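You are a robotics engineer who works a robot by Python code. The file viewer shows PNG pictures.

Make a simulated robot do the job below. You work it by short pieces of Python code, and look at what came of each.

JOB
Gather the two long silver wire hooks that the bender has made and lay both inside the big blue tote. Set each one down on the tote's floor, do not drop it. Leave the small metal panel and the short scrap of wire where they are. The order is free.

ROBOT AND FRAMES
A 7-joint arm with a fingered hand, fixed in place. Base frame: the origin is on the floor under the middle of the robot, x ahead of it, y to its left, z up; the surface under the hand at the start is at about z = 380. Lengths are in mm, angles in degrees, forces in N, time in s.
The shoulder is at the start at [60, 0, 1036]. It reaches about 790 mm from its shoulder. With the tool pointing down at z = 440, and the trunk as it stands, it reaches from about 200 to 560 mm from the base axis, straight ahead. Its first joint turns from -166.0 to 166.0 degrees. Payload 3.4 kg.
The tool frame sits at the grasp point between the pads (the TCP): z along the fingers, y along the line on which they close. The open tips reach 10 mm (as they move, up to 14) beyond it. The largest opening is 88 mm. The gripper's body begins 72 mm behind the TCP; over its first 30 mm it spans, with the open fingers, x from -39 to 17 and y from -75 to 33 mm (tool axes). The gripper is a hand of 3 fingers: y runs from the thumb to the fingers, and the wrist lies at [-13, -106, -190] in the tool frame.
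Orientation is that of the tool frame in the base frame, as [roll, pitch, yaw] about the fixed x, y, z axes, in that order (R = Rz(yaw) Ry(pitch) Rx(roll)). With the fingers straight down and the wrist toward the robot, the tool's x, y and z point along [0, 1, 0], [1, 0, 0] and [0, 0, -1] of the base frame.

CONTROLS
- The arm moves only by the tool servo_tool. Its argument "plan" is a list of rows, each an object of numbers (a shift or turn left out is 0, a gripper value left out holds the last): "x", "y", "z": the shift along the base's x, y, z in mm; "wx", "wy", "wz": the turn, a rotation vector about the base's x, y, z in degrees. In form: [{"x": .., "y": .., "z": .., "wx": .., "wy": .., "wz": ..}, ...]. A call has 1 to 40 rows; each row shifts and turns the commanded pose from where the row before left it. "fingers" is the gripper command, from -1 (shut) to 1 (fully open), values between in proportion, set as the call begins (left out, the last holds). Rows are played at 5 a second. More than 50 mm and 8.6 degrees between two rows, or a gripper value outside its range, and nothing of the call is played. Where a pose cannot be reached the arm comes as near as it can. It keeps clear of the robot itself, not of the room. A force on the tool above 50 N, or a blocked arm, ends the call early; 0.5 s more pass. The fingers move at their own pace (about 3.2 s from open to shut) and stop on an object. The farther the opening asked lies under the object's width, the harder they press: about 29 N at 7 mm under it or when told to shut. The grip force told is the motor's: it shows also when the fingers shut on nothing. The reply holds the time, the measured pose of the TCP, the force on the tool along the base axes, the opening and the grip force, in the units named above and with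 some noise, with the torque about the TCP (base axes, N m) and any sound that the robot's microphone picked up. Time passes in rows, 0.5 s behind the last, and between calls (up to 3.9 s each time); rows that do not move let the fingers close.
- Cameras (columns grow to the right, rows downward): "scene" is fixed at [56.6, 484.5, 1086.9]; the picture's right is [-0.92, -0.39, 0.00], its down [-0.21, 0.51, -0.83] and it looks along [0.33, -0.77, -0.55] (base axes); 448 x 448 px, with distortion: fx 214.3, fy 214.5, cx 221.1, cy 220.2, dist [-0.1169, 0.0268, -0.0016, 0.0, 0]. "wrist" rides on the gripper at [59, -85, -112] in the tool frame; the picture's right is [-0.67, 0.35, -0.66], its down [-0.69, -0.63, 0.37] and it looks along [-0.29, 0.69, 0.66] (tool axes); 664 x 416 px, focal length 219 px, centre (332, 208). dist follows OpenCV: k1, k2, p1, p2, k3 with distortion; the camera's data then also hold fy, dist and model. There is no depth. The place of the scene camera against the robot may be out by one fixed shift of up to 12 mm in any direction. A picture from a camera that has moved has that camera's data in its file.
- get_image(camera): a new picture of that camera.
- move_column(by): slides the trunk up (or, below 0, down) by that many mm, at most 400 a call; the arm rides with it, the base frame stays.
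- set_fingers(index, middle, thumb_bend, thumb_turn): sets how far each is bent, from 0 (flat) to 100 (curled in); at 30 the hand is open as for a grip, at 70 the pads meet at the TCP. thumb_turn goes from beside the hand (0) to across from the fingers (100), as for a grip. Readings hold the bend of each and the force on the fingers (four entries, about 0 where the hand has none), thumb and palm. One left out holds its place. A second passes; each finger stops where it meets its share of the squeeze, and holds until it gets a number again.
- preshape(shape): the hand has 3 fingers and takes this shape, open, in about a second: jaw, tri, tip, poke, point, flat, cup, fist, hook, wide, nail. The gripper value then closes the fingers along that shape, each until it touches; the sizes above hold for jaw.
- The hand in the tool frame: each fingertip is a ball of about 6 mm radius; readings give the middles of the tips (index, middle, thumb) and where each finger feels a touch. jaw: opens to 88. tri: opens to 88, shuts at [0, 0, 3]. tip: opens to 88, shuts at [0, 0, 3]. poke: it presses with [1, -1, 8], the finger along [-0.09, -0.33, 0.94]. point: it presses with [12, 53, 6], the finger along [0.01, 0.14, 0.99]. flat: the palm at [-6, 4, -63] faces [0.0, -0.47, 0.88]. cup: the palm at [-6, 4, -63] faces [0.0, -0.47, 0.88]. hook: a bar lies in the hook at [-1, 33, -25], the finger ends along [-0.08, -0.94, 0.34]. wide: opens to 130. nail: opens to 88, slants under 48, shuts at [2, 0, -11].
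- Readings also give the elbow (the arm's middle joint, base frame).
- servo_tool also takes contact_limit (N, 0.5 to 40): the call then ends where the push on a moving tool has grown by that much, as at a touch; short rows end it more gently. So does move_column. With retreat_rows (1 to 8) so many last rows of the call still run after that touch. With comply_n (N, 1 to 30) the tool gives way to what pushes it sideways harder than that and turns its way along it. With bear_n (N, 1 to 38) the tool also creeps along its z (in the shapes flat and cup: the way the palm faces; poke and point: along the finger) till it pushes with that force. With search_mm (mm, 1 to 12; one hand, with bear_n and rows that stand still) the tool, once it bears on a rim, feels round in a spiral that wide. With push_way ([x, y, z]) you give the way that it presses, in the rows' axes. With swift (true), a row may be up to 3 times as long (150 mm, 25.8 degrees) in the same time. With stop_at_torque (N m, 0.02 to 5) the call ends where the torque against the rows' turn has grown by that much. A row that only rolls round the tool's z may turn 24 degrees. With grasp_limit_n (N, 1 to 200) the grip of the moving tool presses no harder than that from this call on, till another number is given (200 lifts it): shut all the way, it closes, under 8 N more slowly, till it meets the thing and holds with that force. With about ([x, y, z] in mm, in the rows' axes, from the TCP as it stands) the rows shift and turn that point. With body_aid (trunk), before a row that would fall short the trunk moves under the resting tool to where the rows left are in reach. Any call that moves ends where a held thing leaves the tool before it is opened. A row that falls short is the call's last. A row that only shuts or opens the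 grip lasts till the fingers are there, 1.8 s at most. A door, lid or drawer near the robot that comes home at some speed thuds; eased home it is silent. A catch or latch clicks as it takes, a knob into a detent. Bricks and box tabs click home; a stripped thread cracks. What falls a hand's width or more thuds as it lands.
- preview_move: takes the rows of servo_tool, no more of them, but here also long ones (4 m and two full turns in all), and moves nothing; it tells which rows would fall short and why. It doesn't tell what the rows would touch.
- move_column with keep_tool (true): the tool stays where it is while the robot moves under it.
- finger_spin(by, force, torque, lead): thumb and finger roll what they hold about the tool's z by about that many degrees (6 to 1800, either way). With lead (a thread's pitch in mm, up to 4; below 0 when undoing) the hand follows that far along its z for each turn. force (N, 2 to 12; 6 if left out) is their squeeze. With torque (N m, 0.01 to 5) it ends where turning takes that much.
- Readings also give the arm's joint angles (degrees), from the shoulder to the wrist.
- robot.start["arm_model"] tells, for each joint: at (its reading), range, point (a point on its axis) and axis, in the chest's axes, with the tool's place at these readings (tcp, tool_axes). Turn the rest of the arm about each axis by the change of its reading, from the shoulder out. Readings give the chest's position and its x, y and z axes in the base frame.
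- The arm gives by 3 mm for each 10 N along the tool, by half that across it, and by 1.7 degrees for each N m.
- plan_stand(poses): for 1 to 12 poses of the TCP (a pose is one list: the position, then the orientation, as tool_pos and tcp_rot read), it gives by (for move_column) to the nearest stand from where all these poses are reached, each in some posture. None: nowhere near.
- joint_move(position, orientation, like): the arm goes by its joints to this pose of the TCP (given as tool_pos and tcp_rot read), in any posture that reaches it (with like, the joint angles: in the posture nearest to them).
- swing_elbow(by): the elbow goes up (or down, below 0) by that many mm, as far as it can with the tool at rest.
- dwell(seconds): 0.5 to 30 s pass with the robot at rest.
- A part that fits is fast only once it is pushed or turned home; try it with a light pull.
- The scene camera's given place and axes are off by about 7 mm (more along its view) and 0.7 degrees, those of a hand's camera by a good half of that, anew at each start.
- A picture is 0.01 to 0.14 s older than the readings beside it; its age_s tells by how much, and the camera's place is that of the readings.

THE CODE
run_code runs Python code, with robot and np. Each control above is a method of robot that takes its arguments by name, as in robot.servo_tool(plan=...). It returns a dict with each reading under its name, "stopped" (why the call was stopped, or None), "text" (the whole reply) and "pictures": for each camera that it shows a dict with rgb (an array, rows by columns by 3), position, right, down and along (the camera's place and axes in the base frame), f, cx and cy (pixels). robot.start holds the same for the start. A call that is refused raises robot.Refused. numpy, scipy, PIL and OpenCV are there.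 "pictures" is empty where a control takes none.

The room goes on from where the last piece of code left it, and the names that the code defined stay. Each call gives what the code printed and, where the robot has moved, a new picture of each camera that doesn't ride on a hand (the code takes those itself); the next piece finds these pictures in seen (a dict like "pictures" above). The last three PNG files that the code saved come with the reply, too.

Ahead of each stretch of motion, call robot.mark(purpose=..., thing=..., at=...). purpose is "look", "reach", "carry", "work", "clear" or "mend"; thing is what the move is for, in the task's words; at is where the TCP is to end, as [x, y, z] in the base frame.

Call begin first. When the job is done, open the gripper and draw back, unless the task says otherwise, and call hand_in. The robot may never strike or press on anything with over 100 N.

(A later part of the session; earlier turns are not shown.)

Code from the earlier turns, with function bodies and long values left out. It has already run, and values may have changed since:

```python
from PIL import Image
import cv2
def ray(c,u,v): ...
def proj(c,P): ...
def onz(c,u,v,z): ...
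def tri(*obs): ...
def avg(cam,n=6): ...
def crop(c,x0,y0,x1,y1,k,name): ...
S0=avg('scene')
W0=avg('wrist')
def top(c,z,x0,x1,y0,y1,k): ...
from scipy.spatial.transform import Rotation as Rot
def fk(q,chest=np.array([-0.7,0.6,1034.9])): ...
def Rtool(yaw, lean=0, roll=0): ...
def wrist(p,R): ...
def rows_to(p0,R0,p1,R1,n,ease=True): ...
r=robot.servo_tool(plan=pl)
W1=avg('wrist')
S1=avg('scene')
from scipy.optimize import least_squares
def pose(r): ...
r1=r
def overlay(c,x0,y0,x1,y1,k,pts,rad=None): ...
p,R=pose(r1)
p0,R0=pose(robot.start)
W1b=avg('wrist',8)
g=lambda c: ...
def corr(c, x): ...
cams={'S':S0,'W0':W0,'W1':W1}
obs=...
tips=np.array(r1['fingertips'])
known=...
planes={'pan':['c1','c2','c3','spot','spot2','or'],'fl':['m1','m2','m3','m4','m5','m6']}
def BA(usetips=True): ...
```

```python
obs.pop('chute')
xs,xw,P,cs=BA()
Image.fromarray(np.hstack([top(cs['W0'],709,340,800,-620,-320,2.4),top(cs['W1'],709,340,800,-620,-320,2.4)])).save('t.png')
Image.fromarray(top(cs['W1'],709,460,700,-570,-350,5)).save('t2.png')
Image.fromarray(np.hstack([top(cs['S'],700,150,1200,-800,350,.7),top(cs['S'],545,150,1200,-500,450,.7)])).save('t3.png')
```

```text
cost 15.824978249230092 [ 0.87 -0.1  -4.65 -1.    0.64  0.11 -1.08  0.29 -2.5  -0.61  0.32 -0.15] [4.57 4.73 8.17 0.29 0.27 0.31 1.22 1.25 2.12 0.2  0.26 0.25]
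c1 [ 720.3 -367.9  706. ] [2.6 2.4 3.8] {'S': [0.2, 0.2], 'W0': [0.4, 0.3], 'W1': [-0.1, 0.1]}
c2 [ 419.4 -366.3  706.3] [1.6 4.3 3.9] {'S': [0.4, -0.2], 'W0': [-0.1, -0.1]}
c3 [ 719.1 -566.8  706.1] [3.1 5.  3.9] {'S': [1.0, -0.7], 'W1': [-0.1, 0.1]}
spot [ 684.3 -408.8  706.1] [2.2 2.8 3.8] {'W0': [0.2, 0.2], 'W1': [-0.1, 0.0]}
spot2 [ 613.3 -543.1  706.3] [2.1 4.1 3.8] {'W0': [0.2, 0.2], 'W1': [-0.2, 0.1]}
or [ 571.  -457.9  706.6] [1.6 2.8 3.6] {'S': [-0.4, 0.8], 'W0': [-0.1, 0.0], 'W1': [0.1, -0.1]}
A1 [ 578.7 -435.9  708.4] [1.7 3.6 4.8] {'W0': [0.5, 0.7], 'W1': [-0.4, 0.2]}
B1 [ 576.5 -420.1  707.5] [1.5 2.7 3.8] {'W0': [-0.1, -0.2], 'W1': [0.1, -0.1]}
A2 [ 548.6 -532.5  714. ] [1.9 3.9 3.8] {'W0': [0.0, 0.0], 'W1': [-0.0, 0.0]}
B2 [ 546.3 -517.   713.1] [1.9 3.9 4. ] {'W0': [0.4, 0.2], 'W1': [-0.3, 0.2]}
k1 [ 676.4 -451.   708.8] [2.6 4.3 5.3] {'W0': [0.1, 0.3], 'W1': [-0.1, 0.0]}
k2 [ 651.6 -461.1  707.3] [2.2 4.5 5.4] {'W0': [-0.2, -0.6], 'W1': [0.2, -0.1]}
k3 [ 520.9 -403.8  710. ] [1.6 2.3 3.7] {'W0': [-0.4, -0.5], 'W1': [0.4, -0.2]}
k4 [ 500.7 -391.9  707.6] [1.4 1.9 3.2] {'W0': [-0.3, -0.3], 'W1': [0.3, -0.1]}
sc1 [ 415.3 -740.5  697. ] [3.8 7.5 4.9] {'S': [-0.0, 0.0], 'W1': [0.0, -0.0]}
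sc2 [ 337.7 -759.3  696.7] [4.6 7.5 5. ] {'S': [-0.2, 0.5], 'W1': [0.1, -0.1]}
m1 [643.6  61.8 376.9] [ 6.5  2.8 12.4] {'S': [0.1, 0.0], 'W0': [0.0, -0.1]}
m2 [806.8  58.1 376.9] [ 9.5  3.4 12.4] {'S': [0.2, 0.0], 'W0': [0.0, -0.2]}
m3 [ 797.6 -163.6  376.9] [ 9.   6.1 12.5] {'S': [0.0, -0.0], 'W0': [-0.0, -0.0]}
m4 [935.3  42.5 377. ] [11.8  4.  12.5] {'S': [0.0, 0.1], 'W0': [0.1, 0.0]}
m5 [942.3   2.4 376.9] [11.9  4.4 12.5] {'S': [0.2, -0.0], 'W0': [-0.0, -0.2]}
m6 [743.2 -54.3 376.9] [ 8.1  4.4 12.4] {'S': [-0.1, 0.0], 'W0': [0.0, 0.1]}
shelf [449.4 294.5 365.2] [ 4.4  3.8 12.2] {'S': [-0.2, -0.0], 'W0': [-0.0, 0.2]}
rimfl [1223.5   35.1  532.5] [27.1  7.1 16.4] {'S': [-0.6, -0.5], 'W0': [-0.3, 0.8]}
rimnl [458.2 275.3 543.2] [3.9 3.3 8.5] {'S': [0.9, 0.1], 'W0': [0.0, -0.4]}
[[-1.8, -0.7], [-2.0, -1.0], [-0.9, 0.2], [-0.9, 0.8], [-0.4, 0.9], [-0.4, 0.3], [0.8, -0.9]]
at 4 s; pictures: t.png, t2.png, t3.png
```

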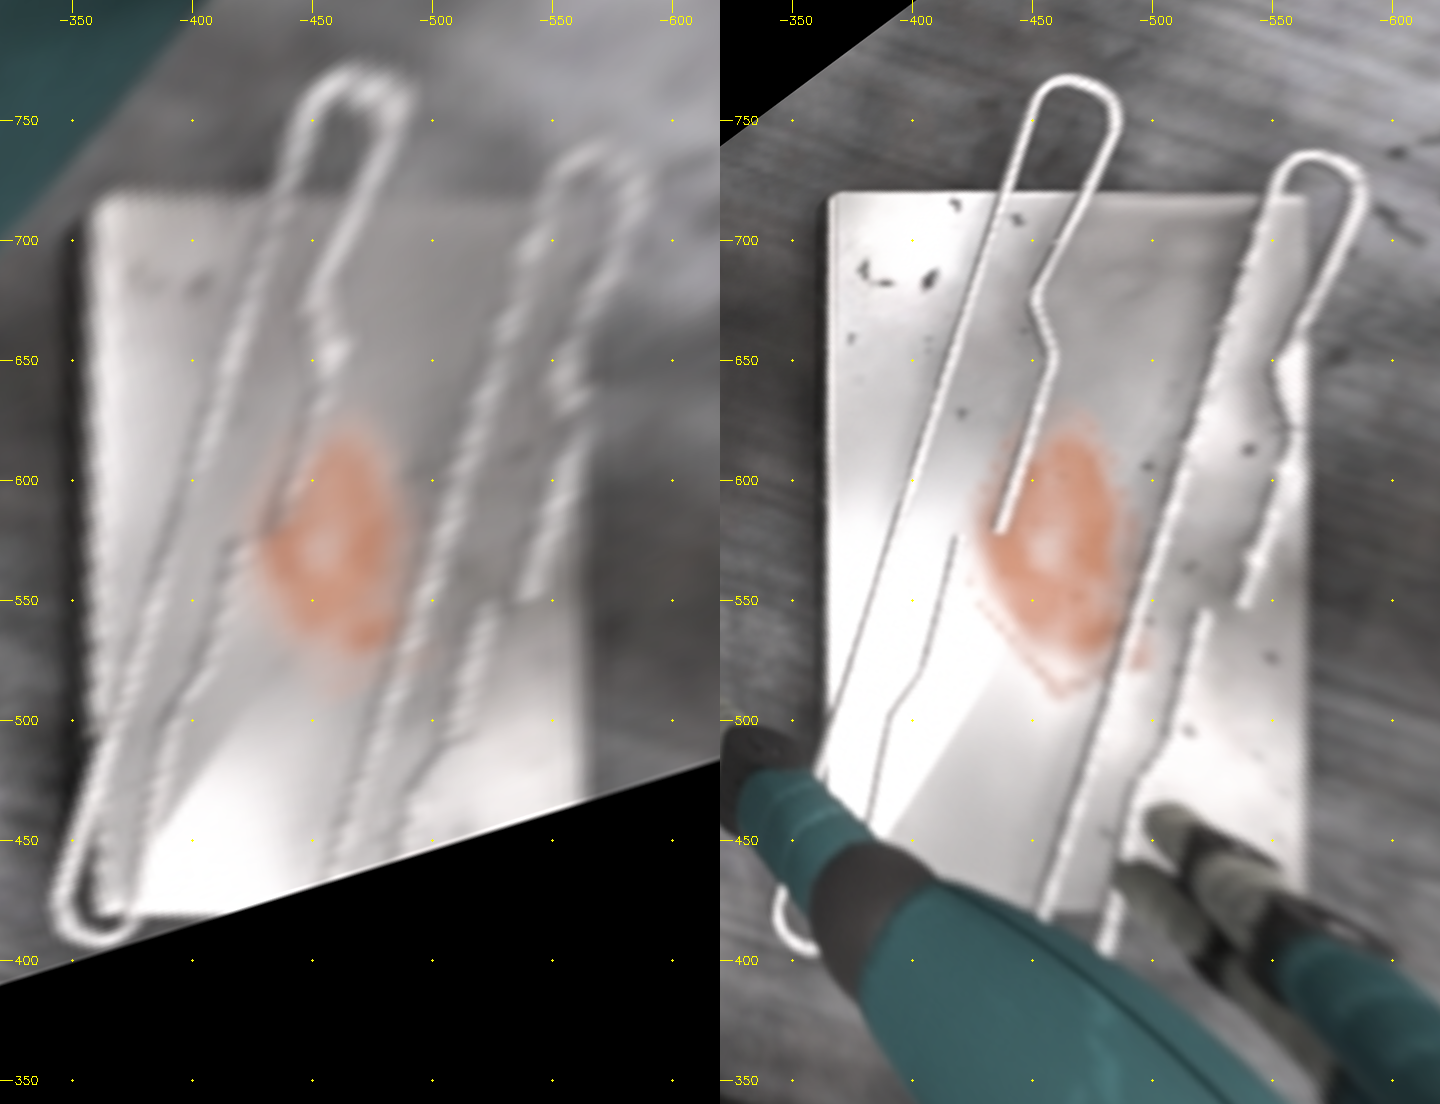

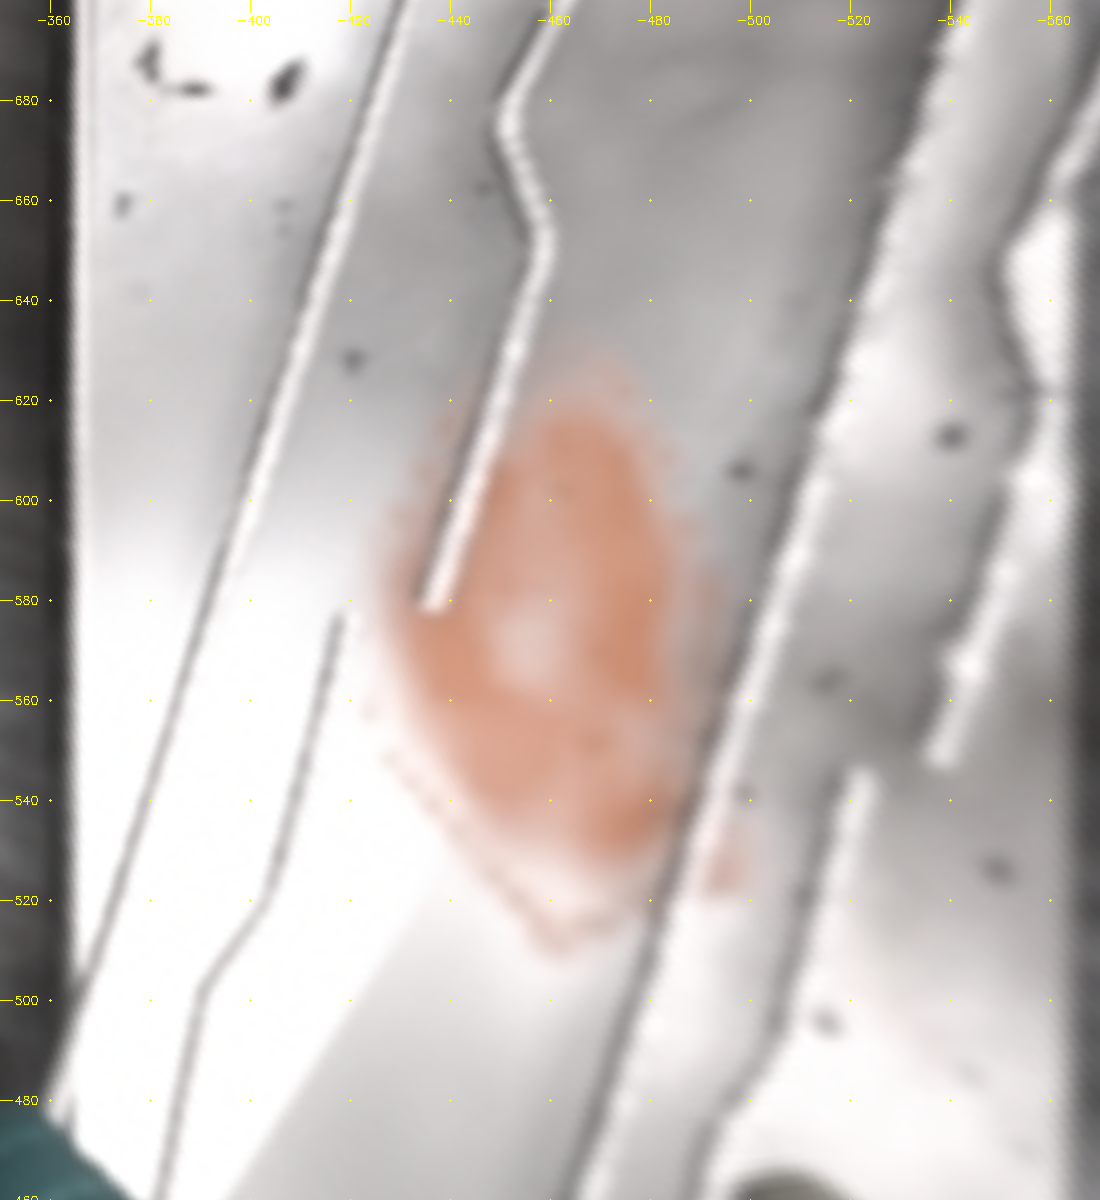

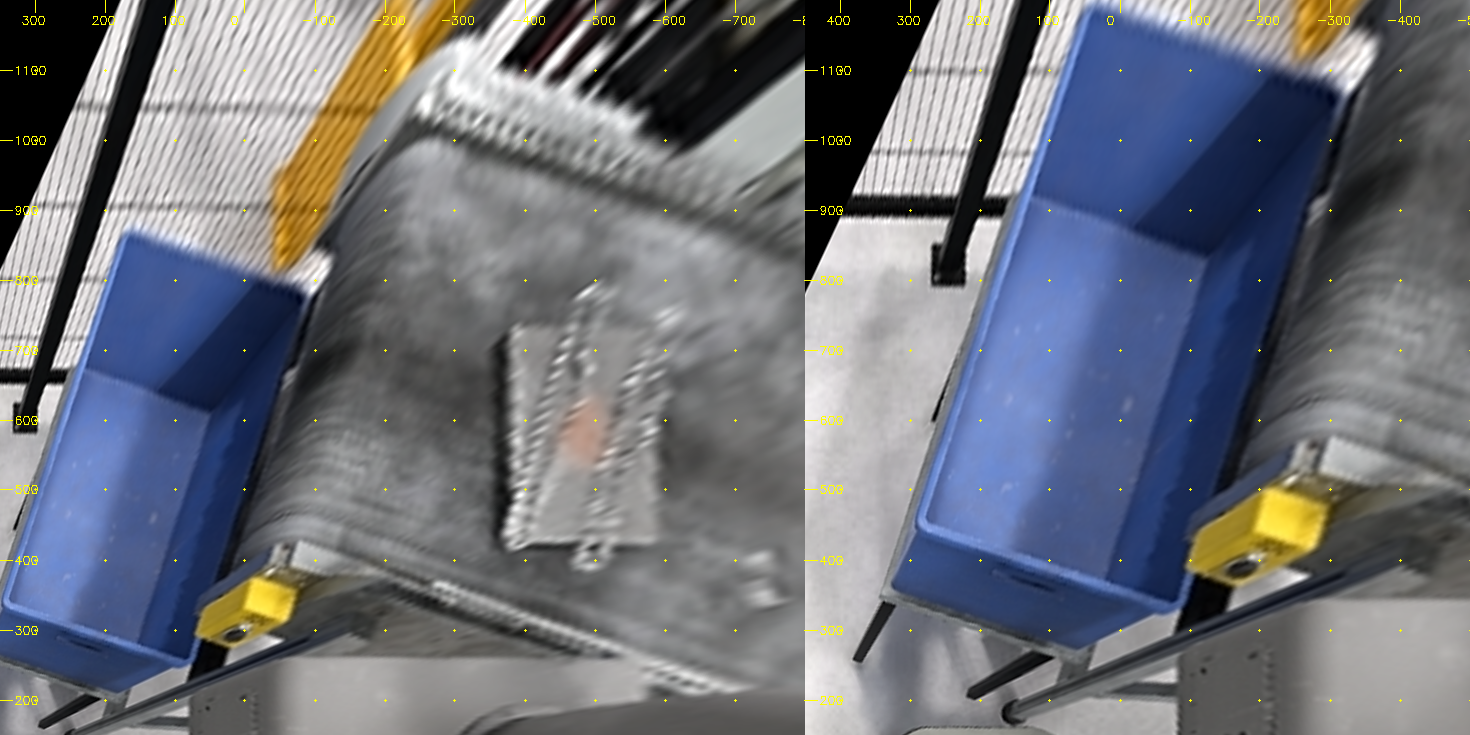

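```python
H1=np.array([(576.5,-419.7),(520.5,-404.2),(500.7,-391.7),(422,-377),(409,-371),(404,-360),(409,-349),(420,-344.5),(430,-346),(752,-449.5),(763,-456),(767,-466),(762.5,-478),(750,-485),(740,-483),(676,-451.5),(650,-459),(578.3,-436.3)])
L=np.linalg.norm(np.diff(H1,axis=0),axis=1);C1=((H1[1:]+H1[:-1])/2*L[:,None]).sum(0)/L.sum()
print(L.sum(),C1)
a=np.radians(-17.8);u1=np.array([np.cos(a),np.sin(a)]);v1=np.array([np.sin(a),-np.cos(a)])
HL=np.c_[(H1-C1)@u1,(H1-C1)@v1];print(HL.round(1).tolist())
C2=C1+[-31,-100]
for C in (C1,C2):
  for s in (-18,-30,-45,-60):
    gp=np.r_[C+s*u1-2*v1,705]
    print(gp.round(),s,[(l,np.linalg.norm((wrist(gp,Rtool(-17,l))-[60,0,0])[:2]).round()) for l in (0,5,10,15,20,25)])
cp,cR=pose(r1)
for s,l in ((-20,10),(-20,12),(-30,8),(-30,10),(-45,4)):
    print(s,l,robot.preview_move(plan=rows_to(cp,cR,np.r_[C1+s*u1-2*v1,842],Rtool(-17,l),6))['text'])
```

```text
794.7755241279672 [ 586.87515161 -412.91025824]
[[-7.8, 9.6], [-65.9, 12.0], [-88.5, 6.1], [-168.0, 16.2], [-182.2, 14.5], [-190.3, 5.5], [-188.9, -6.5], [-179.8, -14.1], [-169.8, -15.8], [168.4, -15.6], [180.9, -12.8], [187.7, -4.5], [187.1, 8.3], [177.4, 18.8], [167.2, 19.9], [96.7, 9.5], [74.2, 24.6], [-1.0, 24.9]]
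[ 570. -406.  705.] -18 [(0, np.float64(608.0)), (5, np.float64(592.0)), (10, np.float64(576.0)), (15, np.float64(561.0)), (20, np.float64(546.0)), (25, np.float64(531.0))]
[ 559. -402.  705.] -30 [(0, np.float64(596.0)), (5, np.float64(580.0)), (10, np.float64(565.0)), (15, np.float64(549.0)), (20, np.float64(534.0)), (25, np.float64(520.0))]
[ 545. -397.  705.] -45 [(0, np.float64(582.0)), (5, np.float64(566.0)), (10, np.float64(550.0)), (15, np.float64(534.0)), (20, np.float64(520.0)), (25, np.float64(505.0))]
[ 530. -393.  705.] -60 [(0, np.float64(567.0)), (5, np.float64(551.0)), (10, np.float64(535.0)), (15, np.float64(520.0)), (20, np.float64(505.0)), (25, np.float64(491.0))]
[ 539. -506.  705.] -18 [(0, np.float64(639.0)), (5, np.float64(624.0)), (10, np.float64(609.0)), (15, np.float64(594.0)), (20, np.float64(580.0)), (25, np.float64(566.0))]
[ 528. -502.  705.] -30 [(0, np.float64(628.0)), (5, np.float64(612.0)), (10, np.float64(597.0)), (15, np.float64(583.0)), (20, np.float64(569.0)), (25, np.float64(555.0))]
[ 514. -497.  705.] -45 [(0, np.float64(614.0)), (5, np.float64(599.0)), (10, np.float64(584.0)), (15, np.float64(569.0)), (20, np.float64(555.0)), (25, np.float64(542.0))]
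[ 499. -493.  705.] -60 [(0, np.float64(600.0)), (5, np.float64(585.0)), (10, np.float64(570.0)), (15, np.float64(555.0)), (20, np.float64(541.0)), (25, np.float64(528.0))]
-20 10 every row is in reach
fingertips at the last pose, as now bent (base frame): [[560.0, -453.0, 844.0], [546.0, -450.0, 840.0], [584.0, -357.0, 844.0]]
-20 12 every row is in reach
fingertips at the last pose, as now bent (base frame): [[560.0, -453.0, 844.0], [547.0, -450.0, 840.0], [584.0, -357.0, 844.0]]
-30 8 every row is in reach
fingertips at the last pose, as now bent (base frame): [[550.0, -450.0, 844.0], [537.0, -447.0, 841.0], [574.0, -354.0, 844.0]]
-30 10 every row is in reach
fingertips at the last pose, as now bent (base frame): [[550.0, -450.0, 844.0], [537.0, -447.0, 840.0], [574.0, -354.0, 844.0]]
-45 4 every row is in reach
fingertips at the last pose, as now bent (base frame): [[536.0, -445.0, 843.0], [522.0, -442.0, 841.0], [560.0, -349.0, 844.0]]
at 4 s; pictures: scene
```

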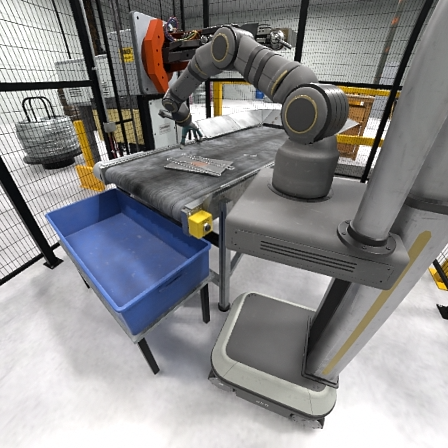

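```python
G1=C1-24*u1-2.7*v1
robot.mark(purpose='reach',thing='first long silver wire hook',at=[float(G1[0]),float(G1[1]),708])
r=robot.preshape(shape='nail');print(r['text'])
cp,cR=pose(r)
RG1=Rtool(-16.6,11)
r=robot.servo_tool(plan=rows_to(cp,cR,np.r_[G1,842],RG1,7),fingers=-0.03);print(r['text'])
r2=r
W2=avg('wrist');S2=avg('scene',3)
Image.fromarray(W2['rgb']).resize((1328,832),Image.LANCZOS).save('w.png')
c=corr(W2,xw);p2,R2=pose(r)
Image.fromarray(overlay(c,260,160,420,340,6,p2+R2.apply(r['fingertips']),6)).save('a.png')
Image.fromarray(np.hstack([top(cs['W1'],709,340,800,-620,-320,2.4),top(c,709,340,800,-620,-320,2.4)])).save('t.png')
```

```text
t: 5.2
tool_pos: [540.8, -331.5, 842.2]
tcp_rot: [-179.9, -7.9, -15.9]
ft_force: [-0.2, 0.7, 0.4]
ft_torque: [-0.03, 0.0, -0.03]
width: 86.0
grip_force: 0.1
shape: nail
bend: [31.0, 91.0, 33.0, 97.0]
finger forces: [0.1, 0.0, 0.0, 0.1, 0.1, 0.0]
fingertips: [[-0.5, 47.9, 2.2], [-8.0, -3.3, -36.2], [-0.4, -51.0, 0.8]]
joint angles: [26.4, 55.5, 2.7, 64.4, -46.9, 56.2, 109.3]
elbow: [267.3, -101.7, 1155.2]
trunk travel left (down, up): [-509.0, 81.0]
chest position: [-0.3, 0.7, 1035.4]
chest axes: [[1.0, 0.0, 0.0], [0.0, 1.0, -0.0001], [0.0, 0.0001, 1.0]]
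t: 7.3
tool_pos: [565.2, -404.4, 843.0]
tcp_rot: [180.0, -10.8, -16.7]
ft_force: [-0.2, 0.8, -0.6]
ft_torque: [0.02, 0.02, 0.0]
width: 42.0
grip_force: 0.0
shape: nail
bend: [58.0, 93.0, 38.0, 100.0]
finger forces: [0.0, 0.1, 0.0, 0.0, 0.0, 0.1]
fingertips: [[-0.7, 27.2, -11.6], [-7.7, -2.6, -40.0], [0.9, -28.1, -11.4]]
joint angles: [31.7, 73.6, 4.0, 31.7, -43.0, 61.5, 96.0]
elbow: [282.8, -135.6, 1075.8]
joints allow a turn about the tool's z of: [0.0, -120.0]
trunk travel left (down, up): [-509.0, 81.0]
chest position: [-0.2, 0.5, 1035.4]
chest axes: [[1.0, 0.0, -0.0001], [0.0, 1.0, 0.0001], [0.0001, -0.0001, 1.0]]
at 7 s; pictures: scene, w.png, a.png, t.png
```

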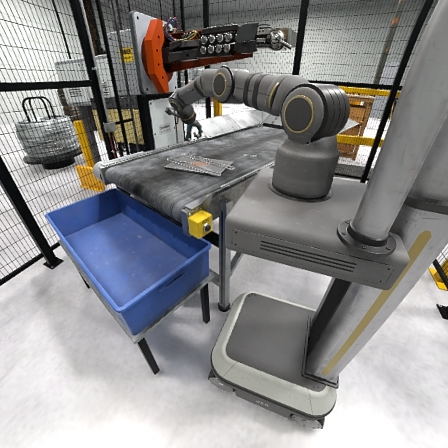

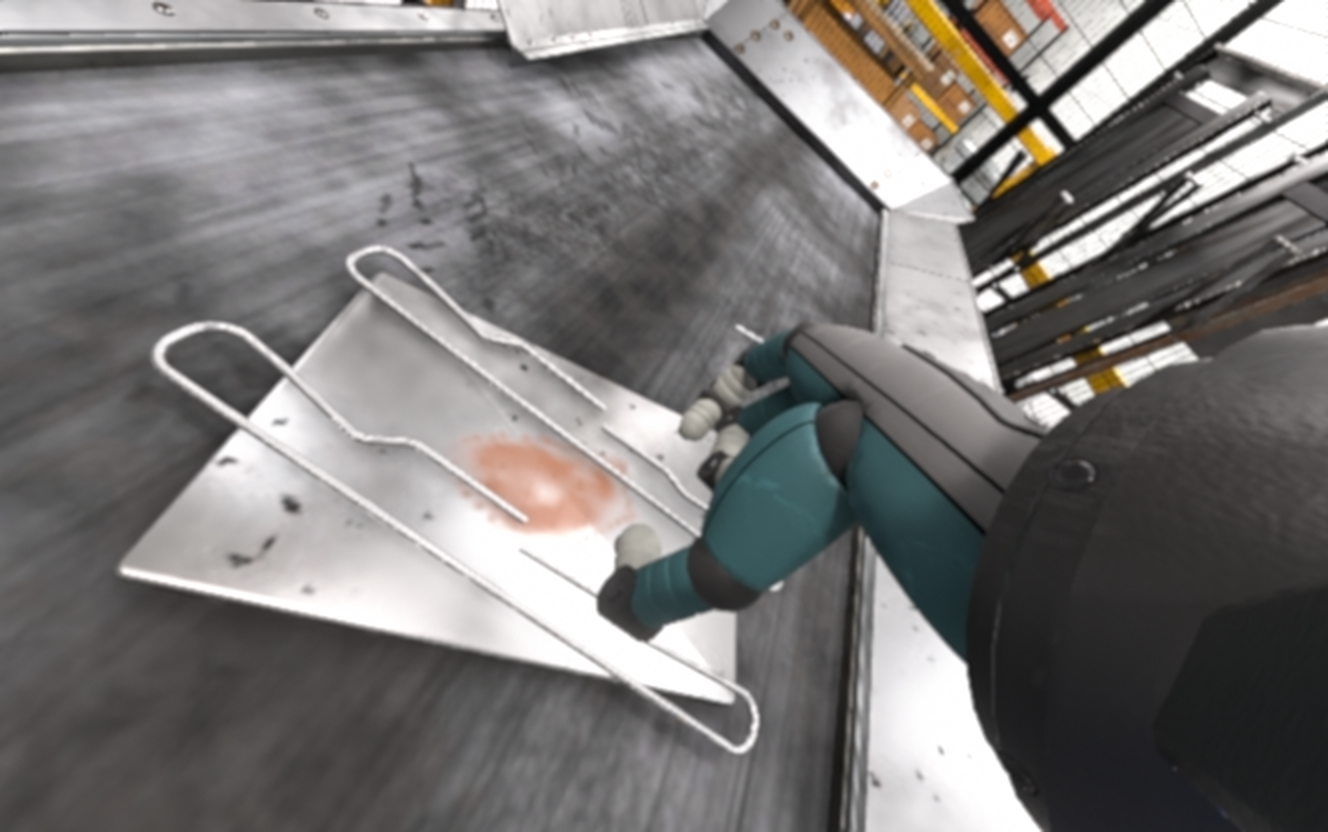

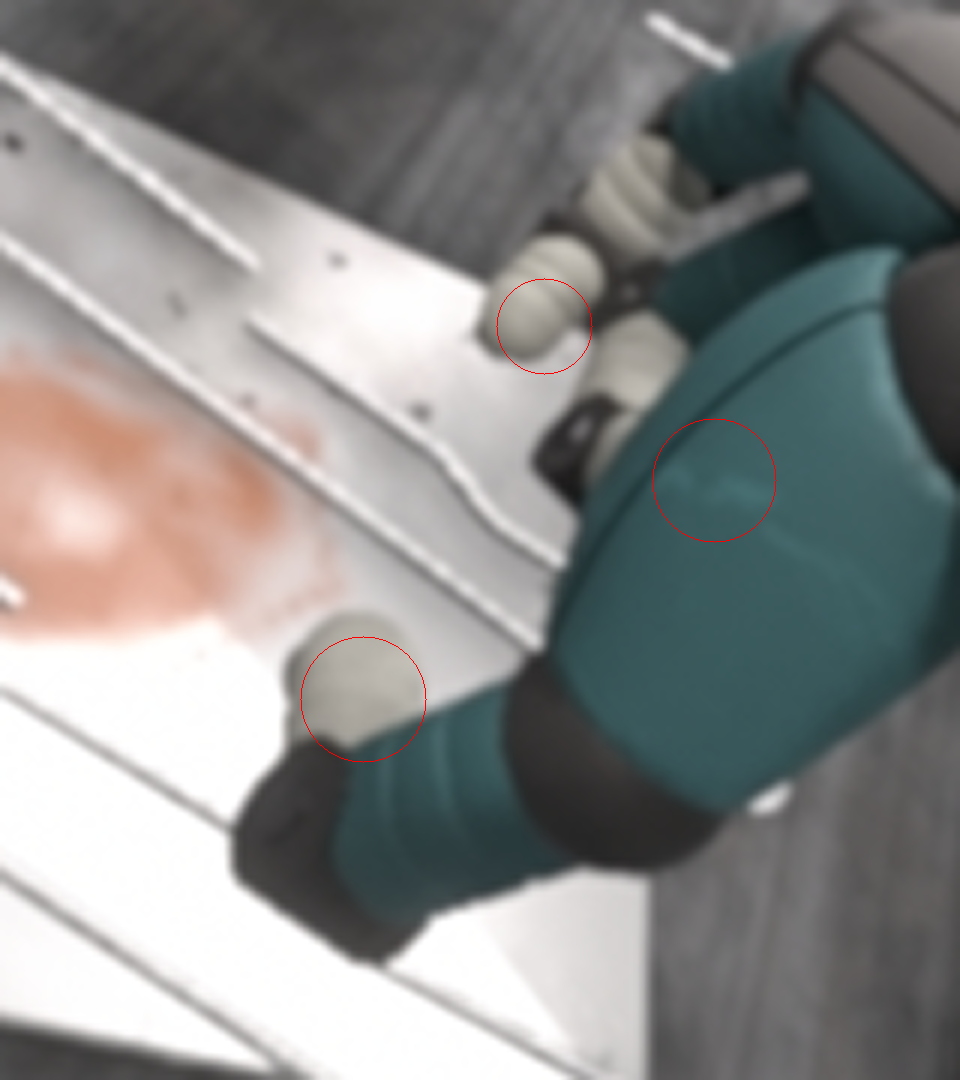

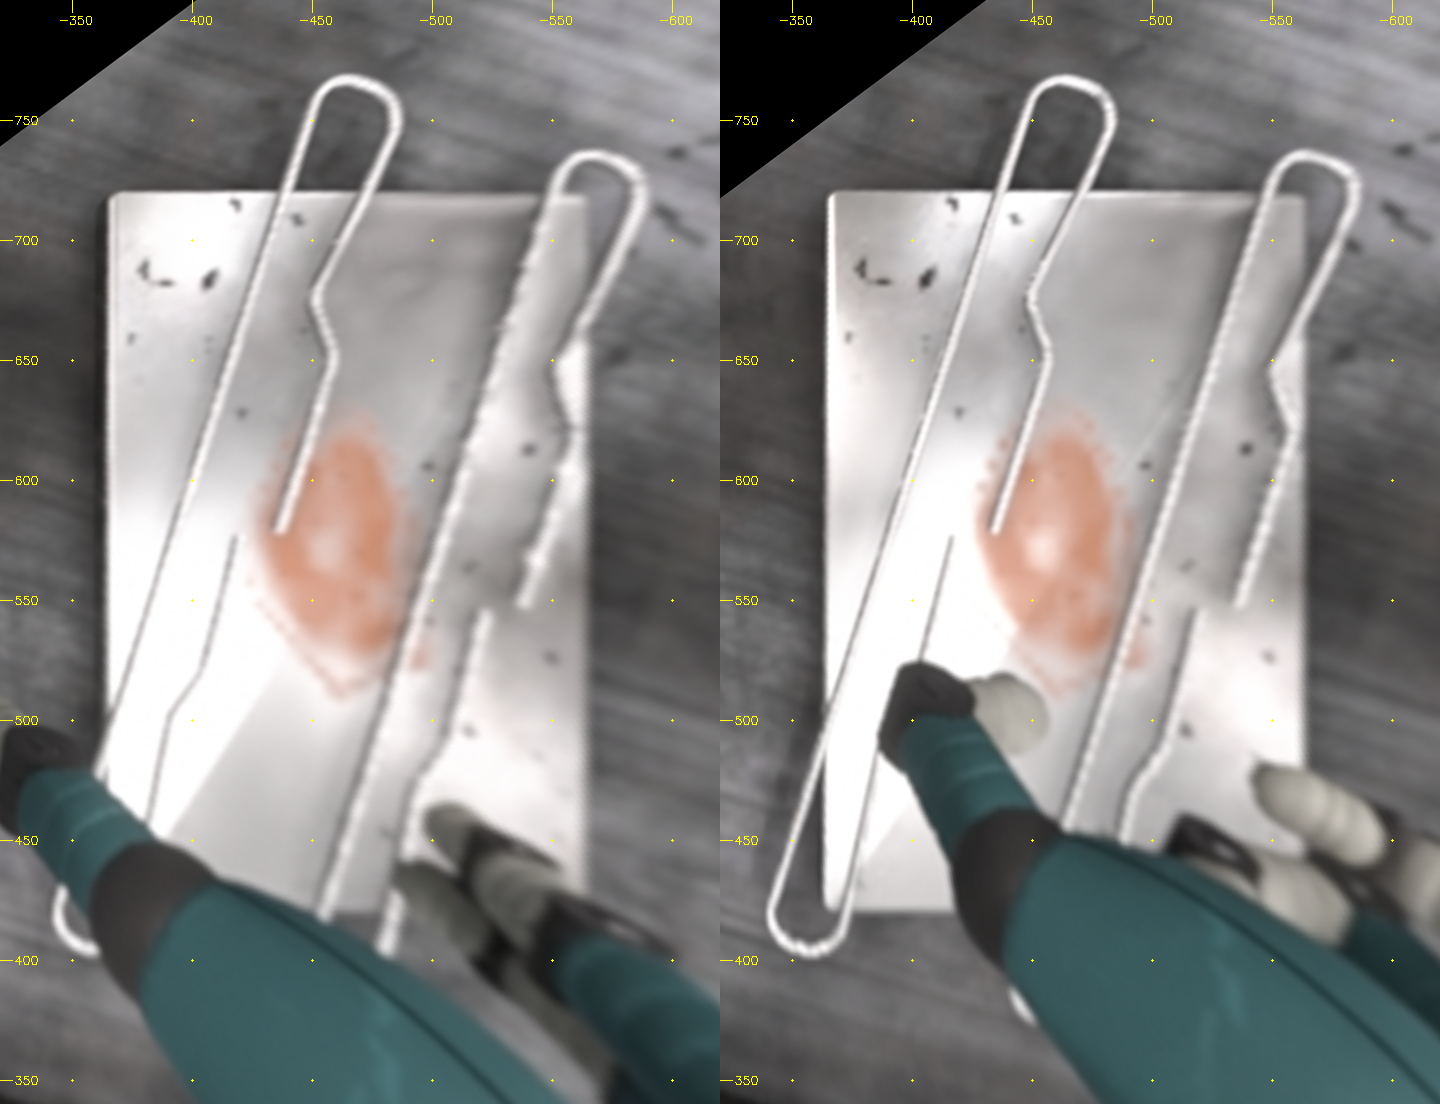

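```python
r=robot.move_column(by=-122);print(r['text']);r3=r
W3=avg('wrist');S3=avg('scene',3)
Image.fromarray(W3['rgb']).resize((1328,832),Image.LANCZOS).save('w.png')
c=corr(W3,xw);p3,R3=pose(r)
Image.fromarray(np.hstack([top(corr(W2,xw),709,340,800,-620,-320,2.4),top(c,709,340,800,-620,-320,2.4)])).save('t.png')
```

```text
t: 9.6
tool_pos: [566.3, -404.1, 722.0]
tcp_rot: [179.9, -10.9, -16.6]
ft_force: [-0.4, 0.0, 0.1]
ft_torque: [0.0, -0.01, 0.0]
width: 42.0
grip_force: 0.0
shape: nail
bend: [58.0, 93.0, 38.0, 100.0]
finger forces: [0.0, 0.0, 0.1, 0.1, 0.0, 0.1]
fingertips: [[-0.7, 27.2, -11.6], [-7.7, -2.6, -40.0], [0.9, -28.1, -11.4]]
joint angles: [32.4, 73.5, 6.1, 32.1, -45.3, 61.7, 96.6]
elbow: [282.1, -135.0, 956.0]
trunk travel left (down, up): [-387.0, 203.0]
chest position: [-0.2, 0.6, 913.7]
chest axes: [[1.0, 0.0, 0.0], [0.0, 1.0, 0.0001], [0.0, -0.0001, 1.0]]
at 10 s; pictures: scene, w.png, t.png
```

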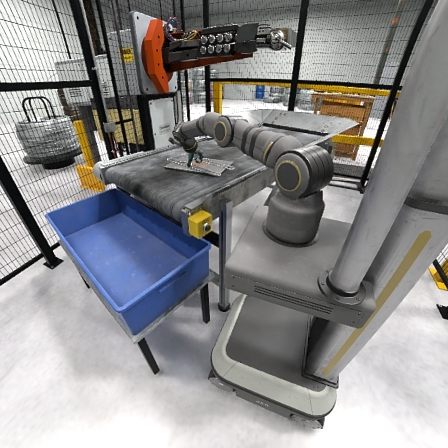

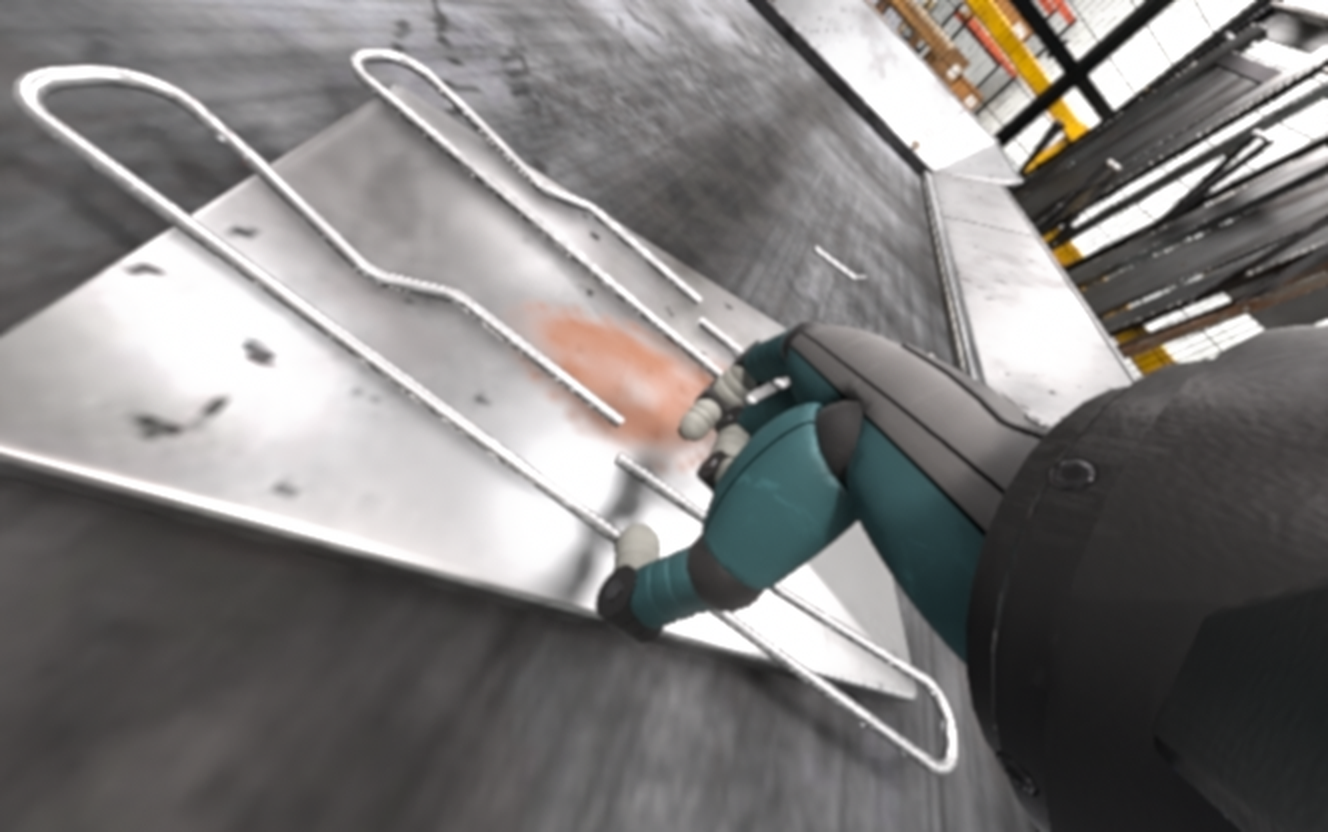

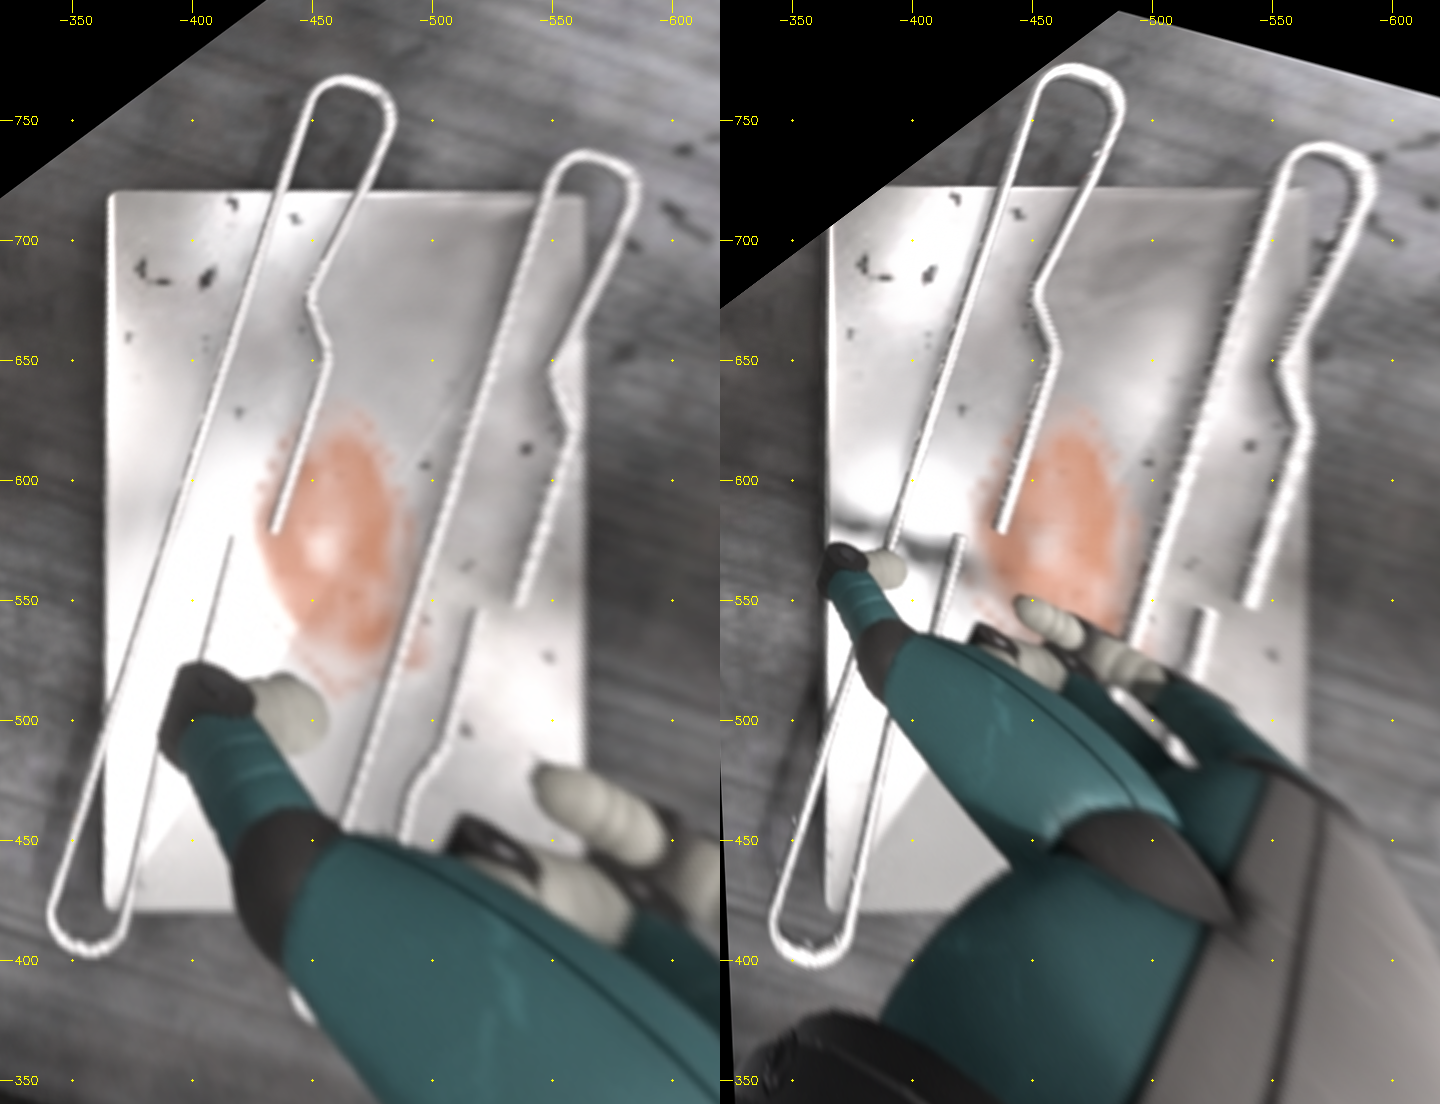

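```python
cams['W2']=W2;cams['W3']=W3
h=lambda u,v:(u/2-.25,v/2-.25)
add={'c1':{'W2':h(117,573)},'c2':{'W2':h(734,702),'W3':h(916,697)},'c3':{'W2':h(384,273),'W3':h(399,85)},
'spot':{'W2':h(291,504),'W3':h(259,352)},'spot2':{'W2':h(524,367.5),'W3':h(595,236)},
'A1':{'W2':h(526,520),'W3':h(622,421)},'B1':{'W2':h(521,548),'W3':h(618,458)},'A2':{'W2':h(604,409),'W3':h(699,300)},'B2':{'W2':h(605,428),'W3':h(701,320)},
'k1':{'W2':h(360,437),'W3':h(373,274)},'k2':{'W2':h(412,441),'W3':h(456,294)},'sc1':{'W2':h(737,326),'W3':h(816,247)},'sc2':{'W3':h(864,277)}}
for n in add: obs[n].update(add[n])
obs['sp3']={'W1':(152,142),'W2':h(280,422),'W3':h(243,231.5)}
obs['sp4']={'W1':(129.7,153.3),'W2':h(227,460),'W3':h(145,269)}
obs['sp5']={'W1':(215.7,189.8),'W2':h(428,516),'W3':h(481,400)}
obs['sp6']={'W1':(308.3,162.3),'W2':h(632,407),'W3':h(729,306)}
planes['pan']=['c1','c2','c3','spot','spot2','sp3','sp4','sp5','sp6']
xs,xw,P,cs=BA()
zz=(P['A1'][2]+P['B1'][2])/2
im=top(cs['W3'],zz,490,650,-480,-340,7)
for t in p3+R3.apply(r3['fingertips'])[[0,2]]:
    print(t.round(1)); cv2.circle(im,(int((-340-t[1])*7),int((650-t[0])*7)),42,(255,0,0),1)
im2=top(cs['W2'],zz,490,650,-480,-340,7)
for t in p3+R3.apply(r3['fingertips'])[[0,2]]: cv2.circle(im2,(int((-340-t[1])*7),int((650-t[0])*7)),42,(255,0,0),1)
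Image.fromarray(np.hstack([im,im2])).save('t.png')
Image.fromarray(overlay(cs['W3'],260,160,420,340,6,p3+R3.apply(r3['fingertips']),6)).save('a.png')
```

```text
cost 47.69325343332257 [ 4.46 -1.02 -0.31 -0.93  0.42 -0.14  1.71  4.89 -2.74 -0.27 -0.1  -0.39] [4.71 4.71 6.86 0.28 0.26 0.26 1.3  1.58 1.82 0.12 0.1  0.13]
c1 [ 715.4 -360.7  711.3] [1.2 1.1 2.6] {'S': [0.3, -0.1], 'W0': [1.1, 0.4], 'W1': [-0.1, 0.8], 'W2': [-0.1, -0.3]}
c2 [ 419.9 -363.1  709.1] [1.  0.7 2.2] {'S': [0.3, -0.2], 'W0': [-0.0, -0.2], 'W2': [-0.2, -0.2], 'W3': [0.3, 0.1]}
c3 [ 716.3 -555.   712. ] [1.7 2.3 2.6] {'S': [0.7, -1.0], 'W1': [-0.4, 0.2], 'W2': [-2.1, -0.4], 'W3': [0.8, 0.2]}
spot [ 681.3 -401.8  711.5] [1.3 1.2 2.6] {'W0': [1.0, 0.1], 'W1': [-0.4, -0.3], 'W2': [-0.4, -0.1], 'W3': [0.4, 0.3]}
spot2 [ 612.4 -533.8  711. ] [1.4 1.8 2.5] {'W0': [0.8, 0.1], 'W1': [-0.1, 0.3], 'W2': [-0.5, -0.2], 'W3': [0.3, 0.1]}
or [ 570.2 -451.9  709.7] [1.3 2.4 3.3] {'S': [-0.5, 0.8], 'W0': [0.2, 0.1], 'W1': [0.0, 0.0]}
A1 [ 577.6 -429.3  713.8] [1.2 1.6 2.9] {'W0': [1.3, 0.6], 'W1': [-0.2, -0.0], 'W2': [-0.3, -0.4], 'W3': [0.1, 0.5]}
B1 [ 575.1 -414.5  711.3] [1.2 1.5 2.7] {'W0': [0.3, -0.1], 'W1': [0.3, -0.0], 'W2': [-0.4, -0.9], 'W3': [0.0, 0.6]}
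A2 [ 549.2 -527.7  714.4] [1.3 2.2 2.7] {'W0': [-0.2, 0.1], 'W1': [-0.7, 0.1], 'W2': [-0.1, -0.4], 'W3': [0.5, 0.2]}
B2 [ 546.6 -512.   714.5] [1.5 2.5 2.9] {'W0': [0.4, 0.4], 'W1': [-0.6, 0.1], 'W2': [-1.1, -0.8], 'W3': [0.7, 0.5]}
k1 [ 673.3 -443.1  713.3] [1.4 1.8 3. ] {'W0': [0.7, 0.3], 'W1': [0.1, 0.4], 'W2': [-0.9, -0.3], 'W3': [0.2, 0.1]}
k2 [ 649.8 -451.9  712.9] [1.3 2.  3. ] {'W0': [0.4, -1.1], 'W1': [-0.6, 0.1], 'W2': [0.5, -0.3], 'W3': [0.1, 0.2]}
k3 [ 520.2 -399.3  712.5] [1.3 1.9 3.2] {'W0': [-0.4, -0.4], 'W1': [0.3, -0.2]}
k4 [ 500.2 -387.7  710.3] [1.2 1.6 2.9] {'W0': [-0.2, -0.3], 'W1': [0.2, -0.1]}
sc1 [ 417.8 -733.4  699. ] [2.8 5.  3.3] {'S': [-0.2, 0.3], 'W1': [0.3, 0.2], 'W2': [-0.8, -0.7], 'W3': [0.3, 0.2]}
sc2 [ 340.2 -757.8  695.1] [3.4 5.  3.3] {'S': [-0.0, 1.1], 'W1': [-0.1, -0.1], 'W3': [0.2, -0.1]}
m1 [637.2  63.  383.5] [ 5.3  2.2 11.1] {'S': [0.2, -0.0], 'W0': [-0.0, -0.1]}
m2 [798.4  60.7 383.5] [ 7.9  2.5 11.1] {'S': [0.2, 0.0], 'W0': [0.0, -0.2]}
m3 [ 790.8 -158.4  383.5] [ 7.8  5.  11.1] {'S': [0.0, 0.0], 'W0': [0.0, -0.0]}
m4 [925.3  46.3 383.6] [ 9.9  2.8 11.2] {'S': [-0.0, 0.1], 'W0': [0.1, 0.0]}
m5 [932.5   6.8 383.5] [10.1  3.2 11.2] {'S': [0.2, 0.0], 'W0': [0.0, -0.2]}
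m6 [736.4 -51.  383.5] [ 6.9  3.5 11.1] {'S': [-0.1, -0.0], 'W0': [-0.0, 0.1]}
shelf [443.3 292.1 371.3] [ 2.5  2.9 10.9] {'S': [-0.0, -0.0], 'W0': [-0.0, 0.0]}
rimfl [1208.6   41.3  537.9] [24.7  5.5 15.3] {'S': [-0.6, -0.5], 'W0': [-0.3, 0.8]}
rimnl [452.9 272.8 546.3] [2.5 2.7 7.7] {'S': [1.3, 0.1], 'W0': [0.1, -0.4]}
sp3 [ 705.9 -436.9  712.4] [1.4 1.3 2.5] {'W1': [-0.2, -0.0], 'W2': [-0.7, -0.1], 'W3': [0.4, 0.1]}
sp4 [ 712.2 -411.9  712.3] [1.3 1.2 2.5] {'W1': [-0.2, -0.1], 'W2': [-0.6, 0.0], 'W3': [0.3, 0.1]}
sp5 [ 626.2 -415.3  711.4] [1.2 1.2 2.6] {'W1': [-0.2, 0.1], 'W2': [-0.5, -0.2], 'W3': [0.5, 0.1]}
sp6 [ 527.  -543.3  711.3] [1.5 2.  2.6] {'W1': [-0.1, 0.1], 'W2': [-0.3, -0.3], 'W3': [0.3, 0.1]}
[[-2.5, -0.8], [-2.7, -1.1], [-0.8, 0.3], [-0.7, 0.9], [-2.0, -3.2], [-2.0, -3.6], [-3.1, -8.4]]
[ 555.8 -429.3  733.3]
[ 573.1 -376.8  733.3]
at 10 s; pictures: t.png, a.png
```

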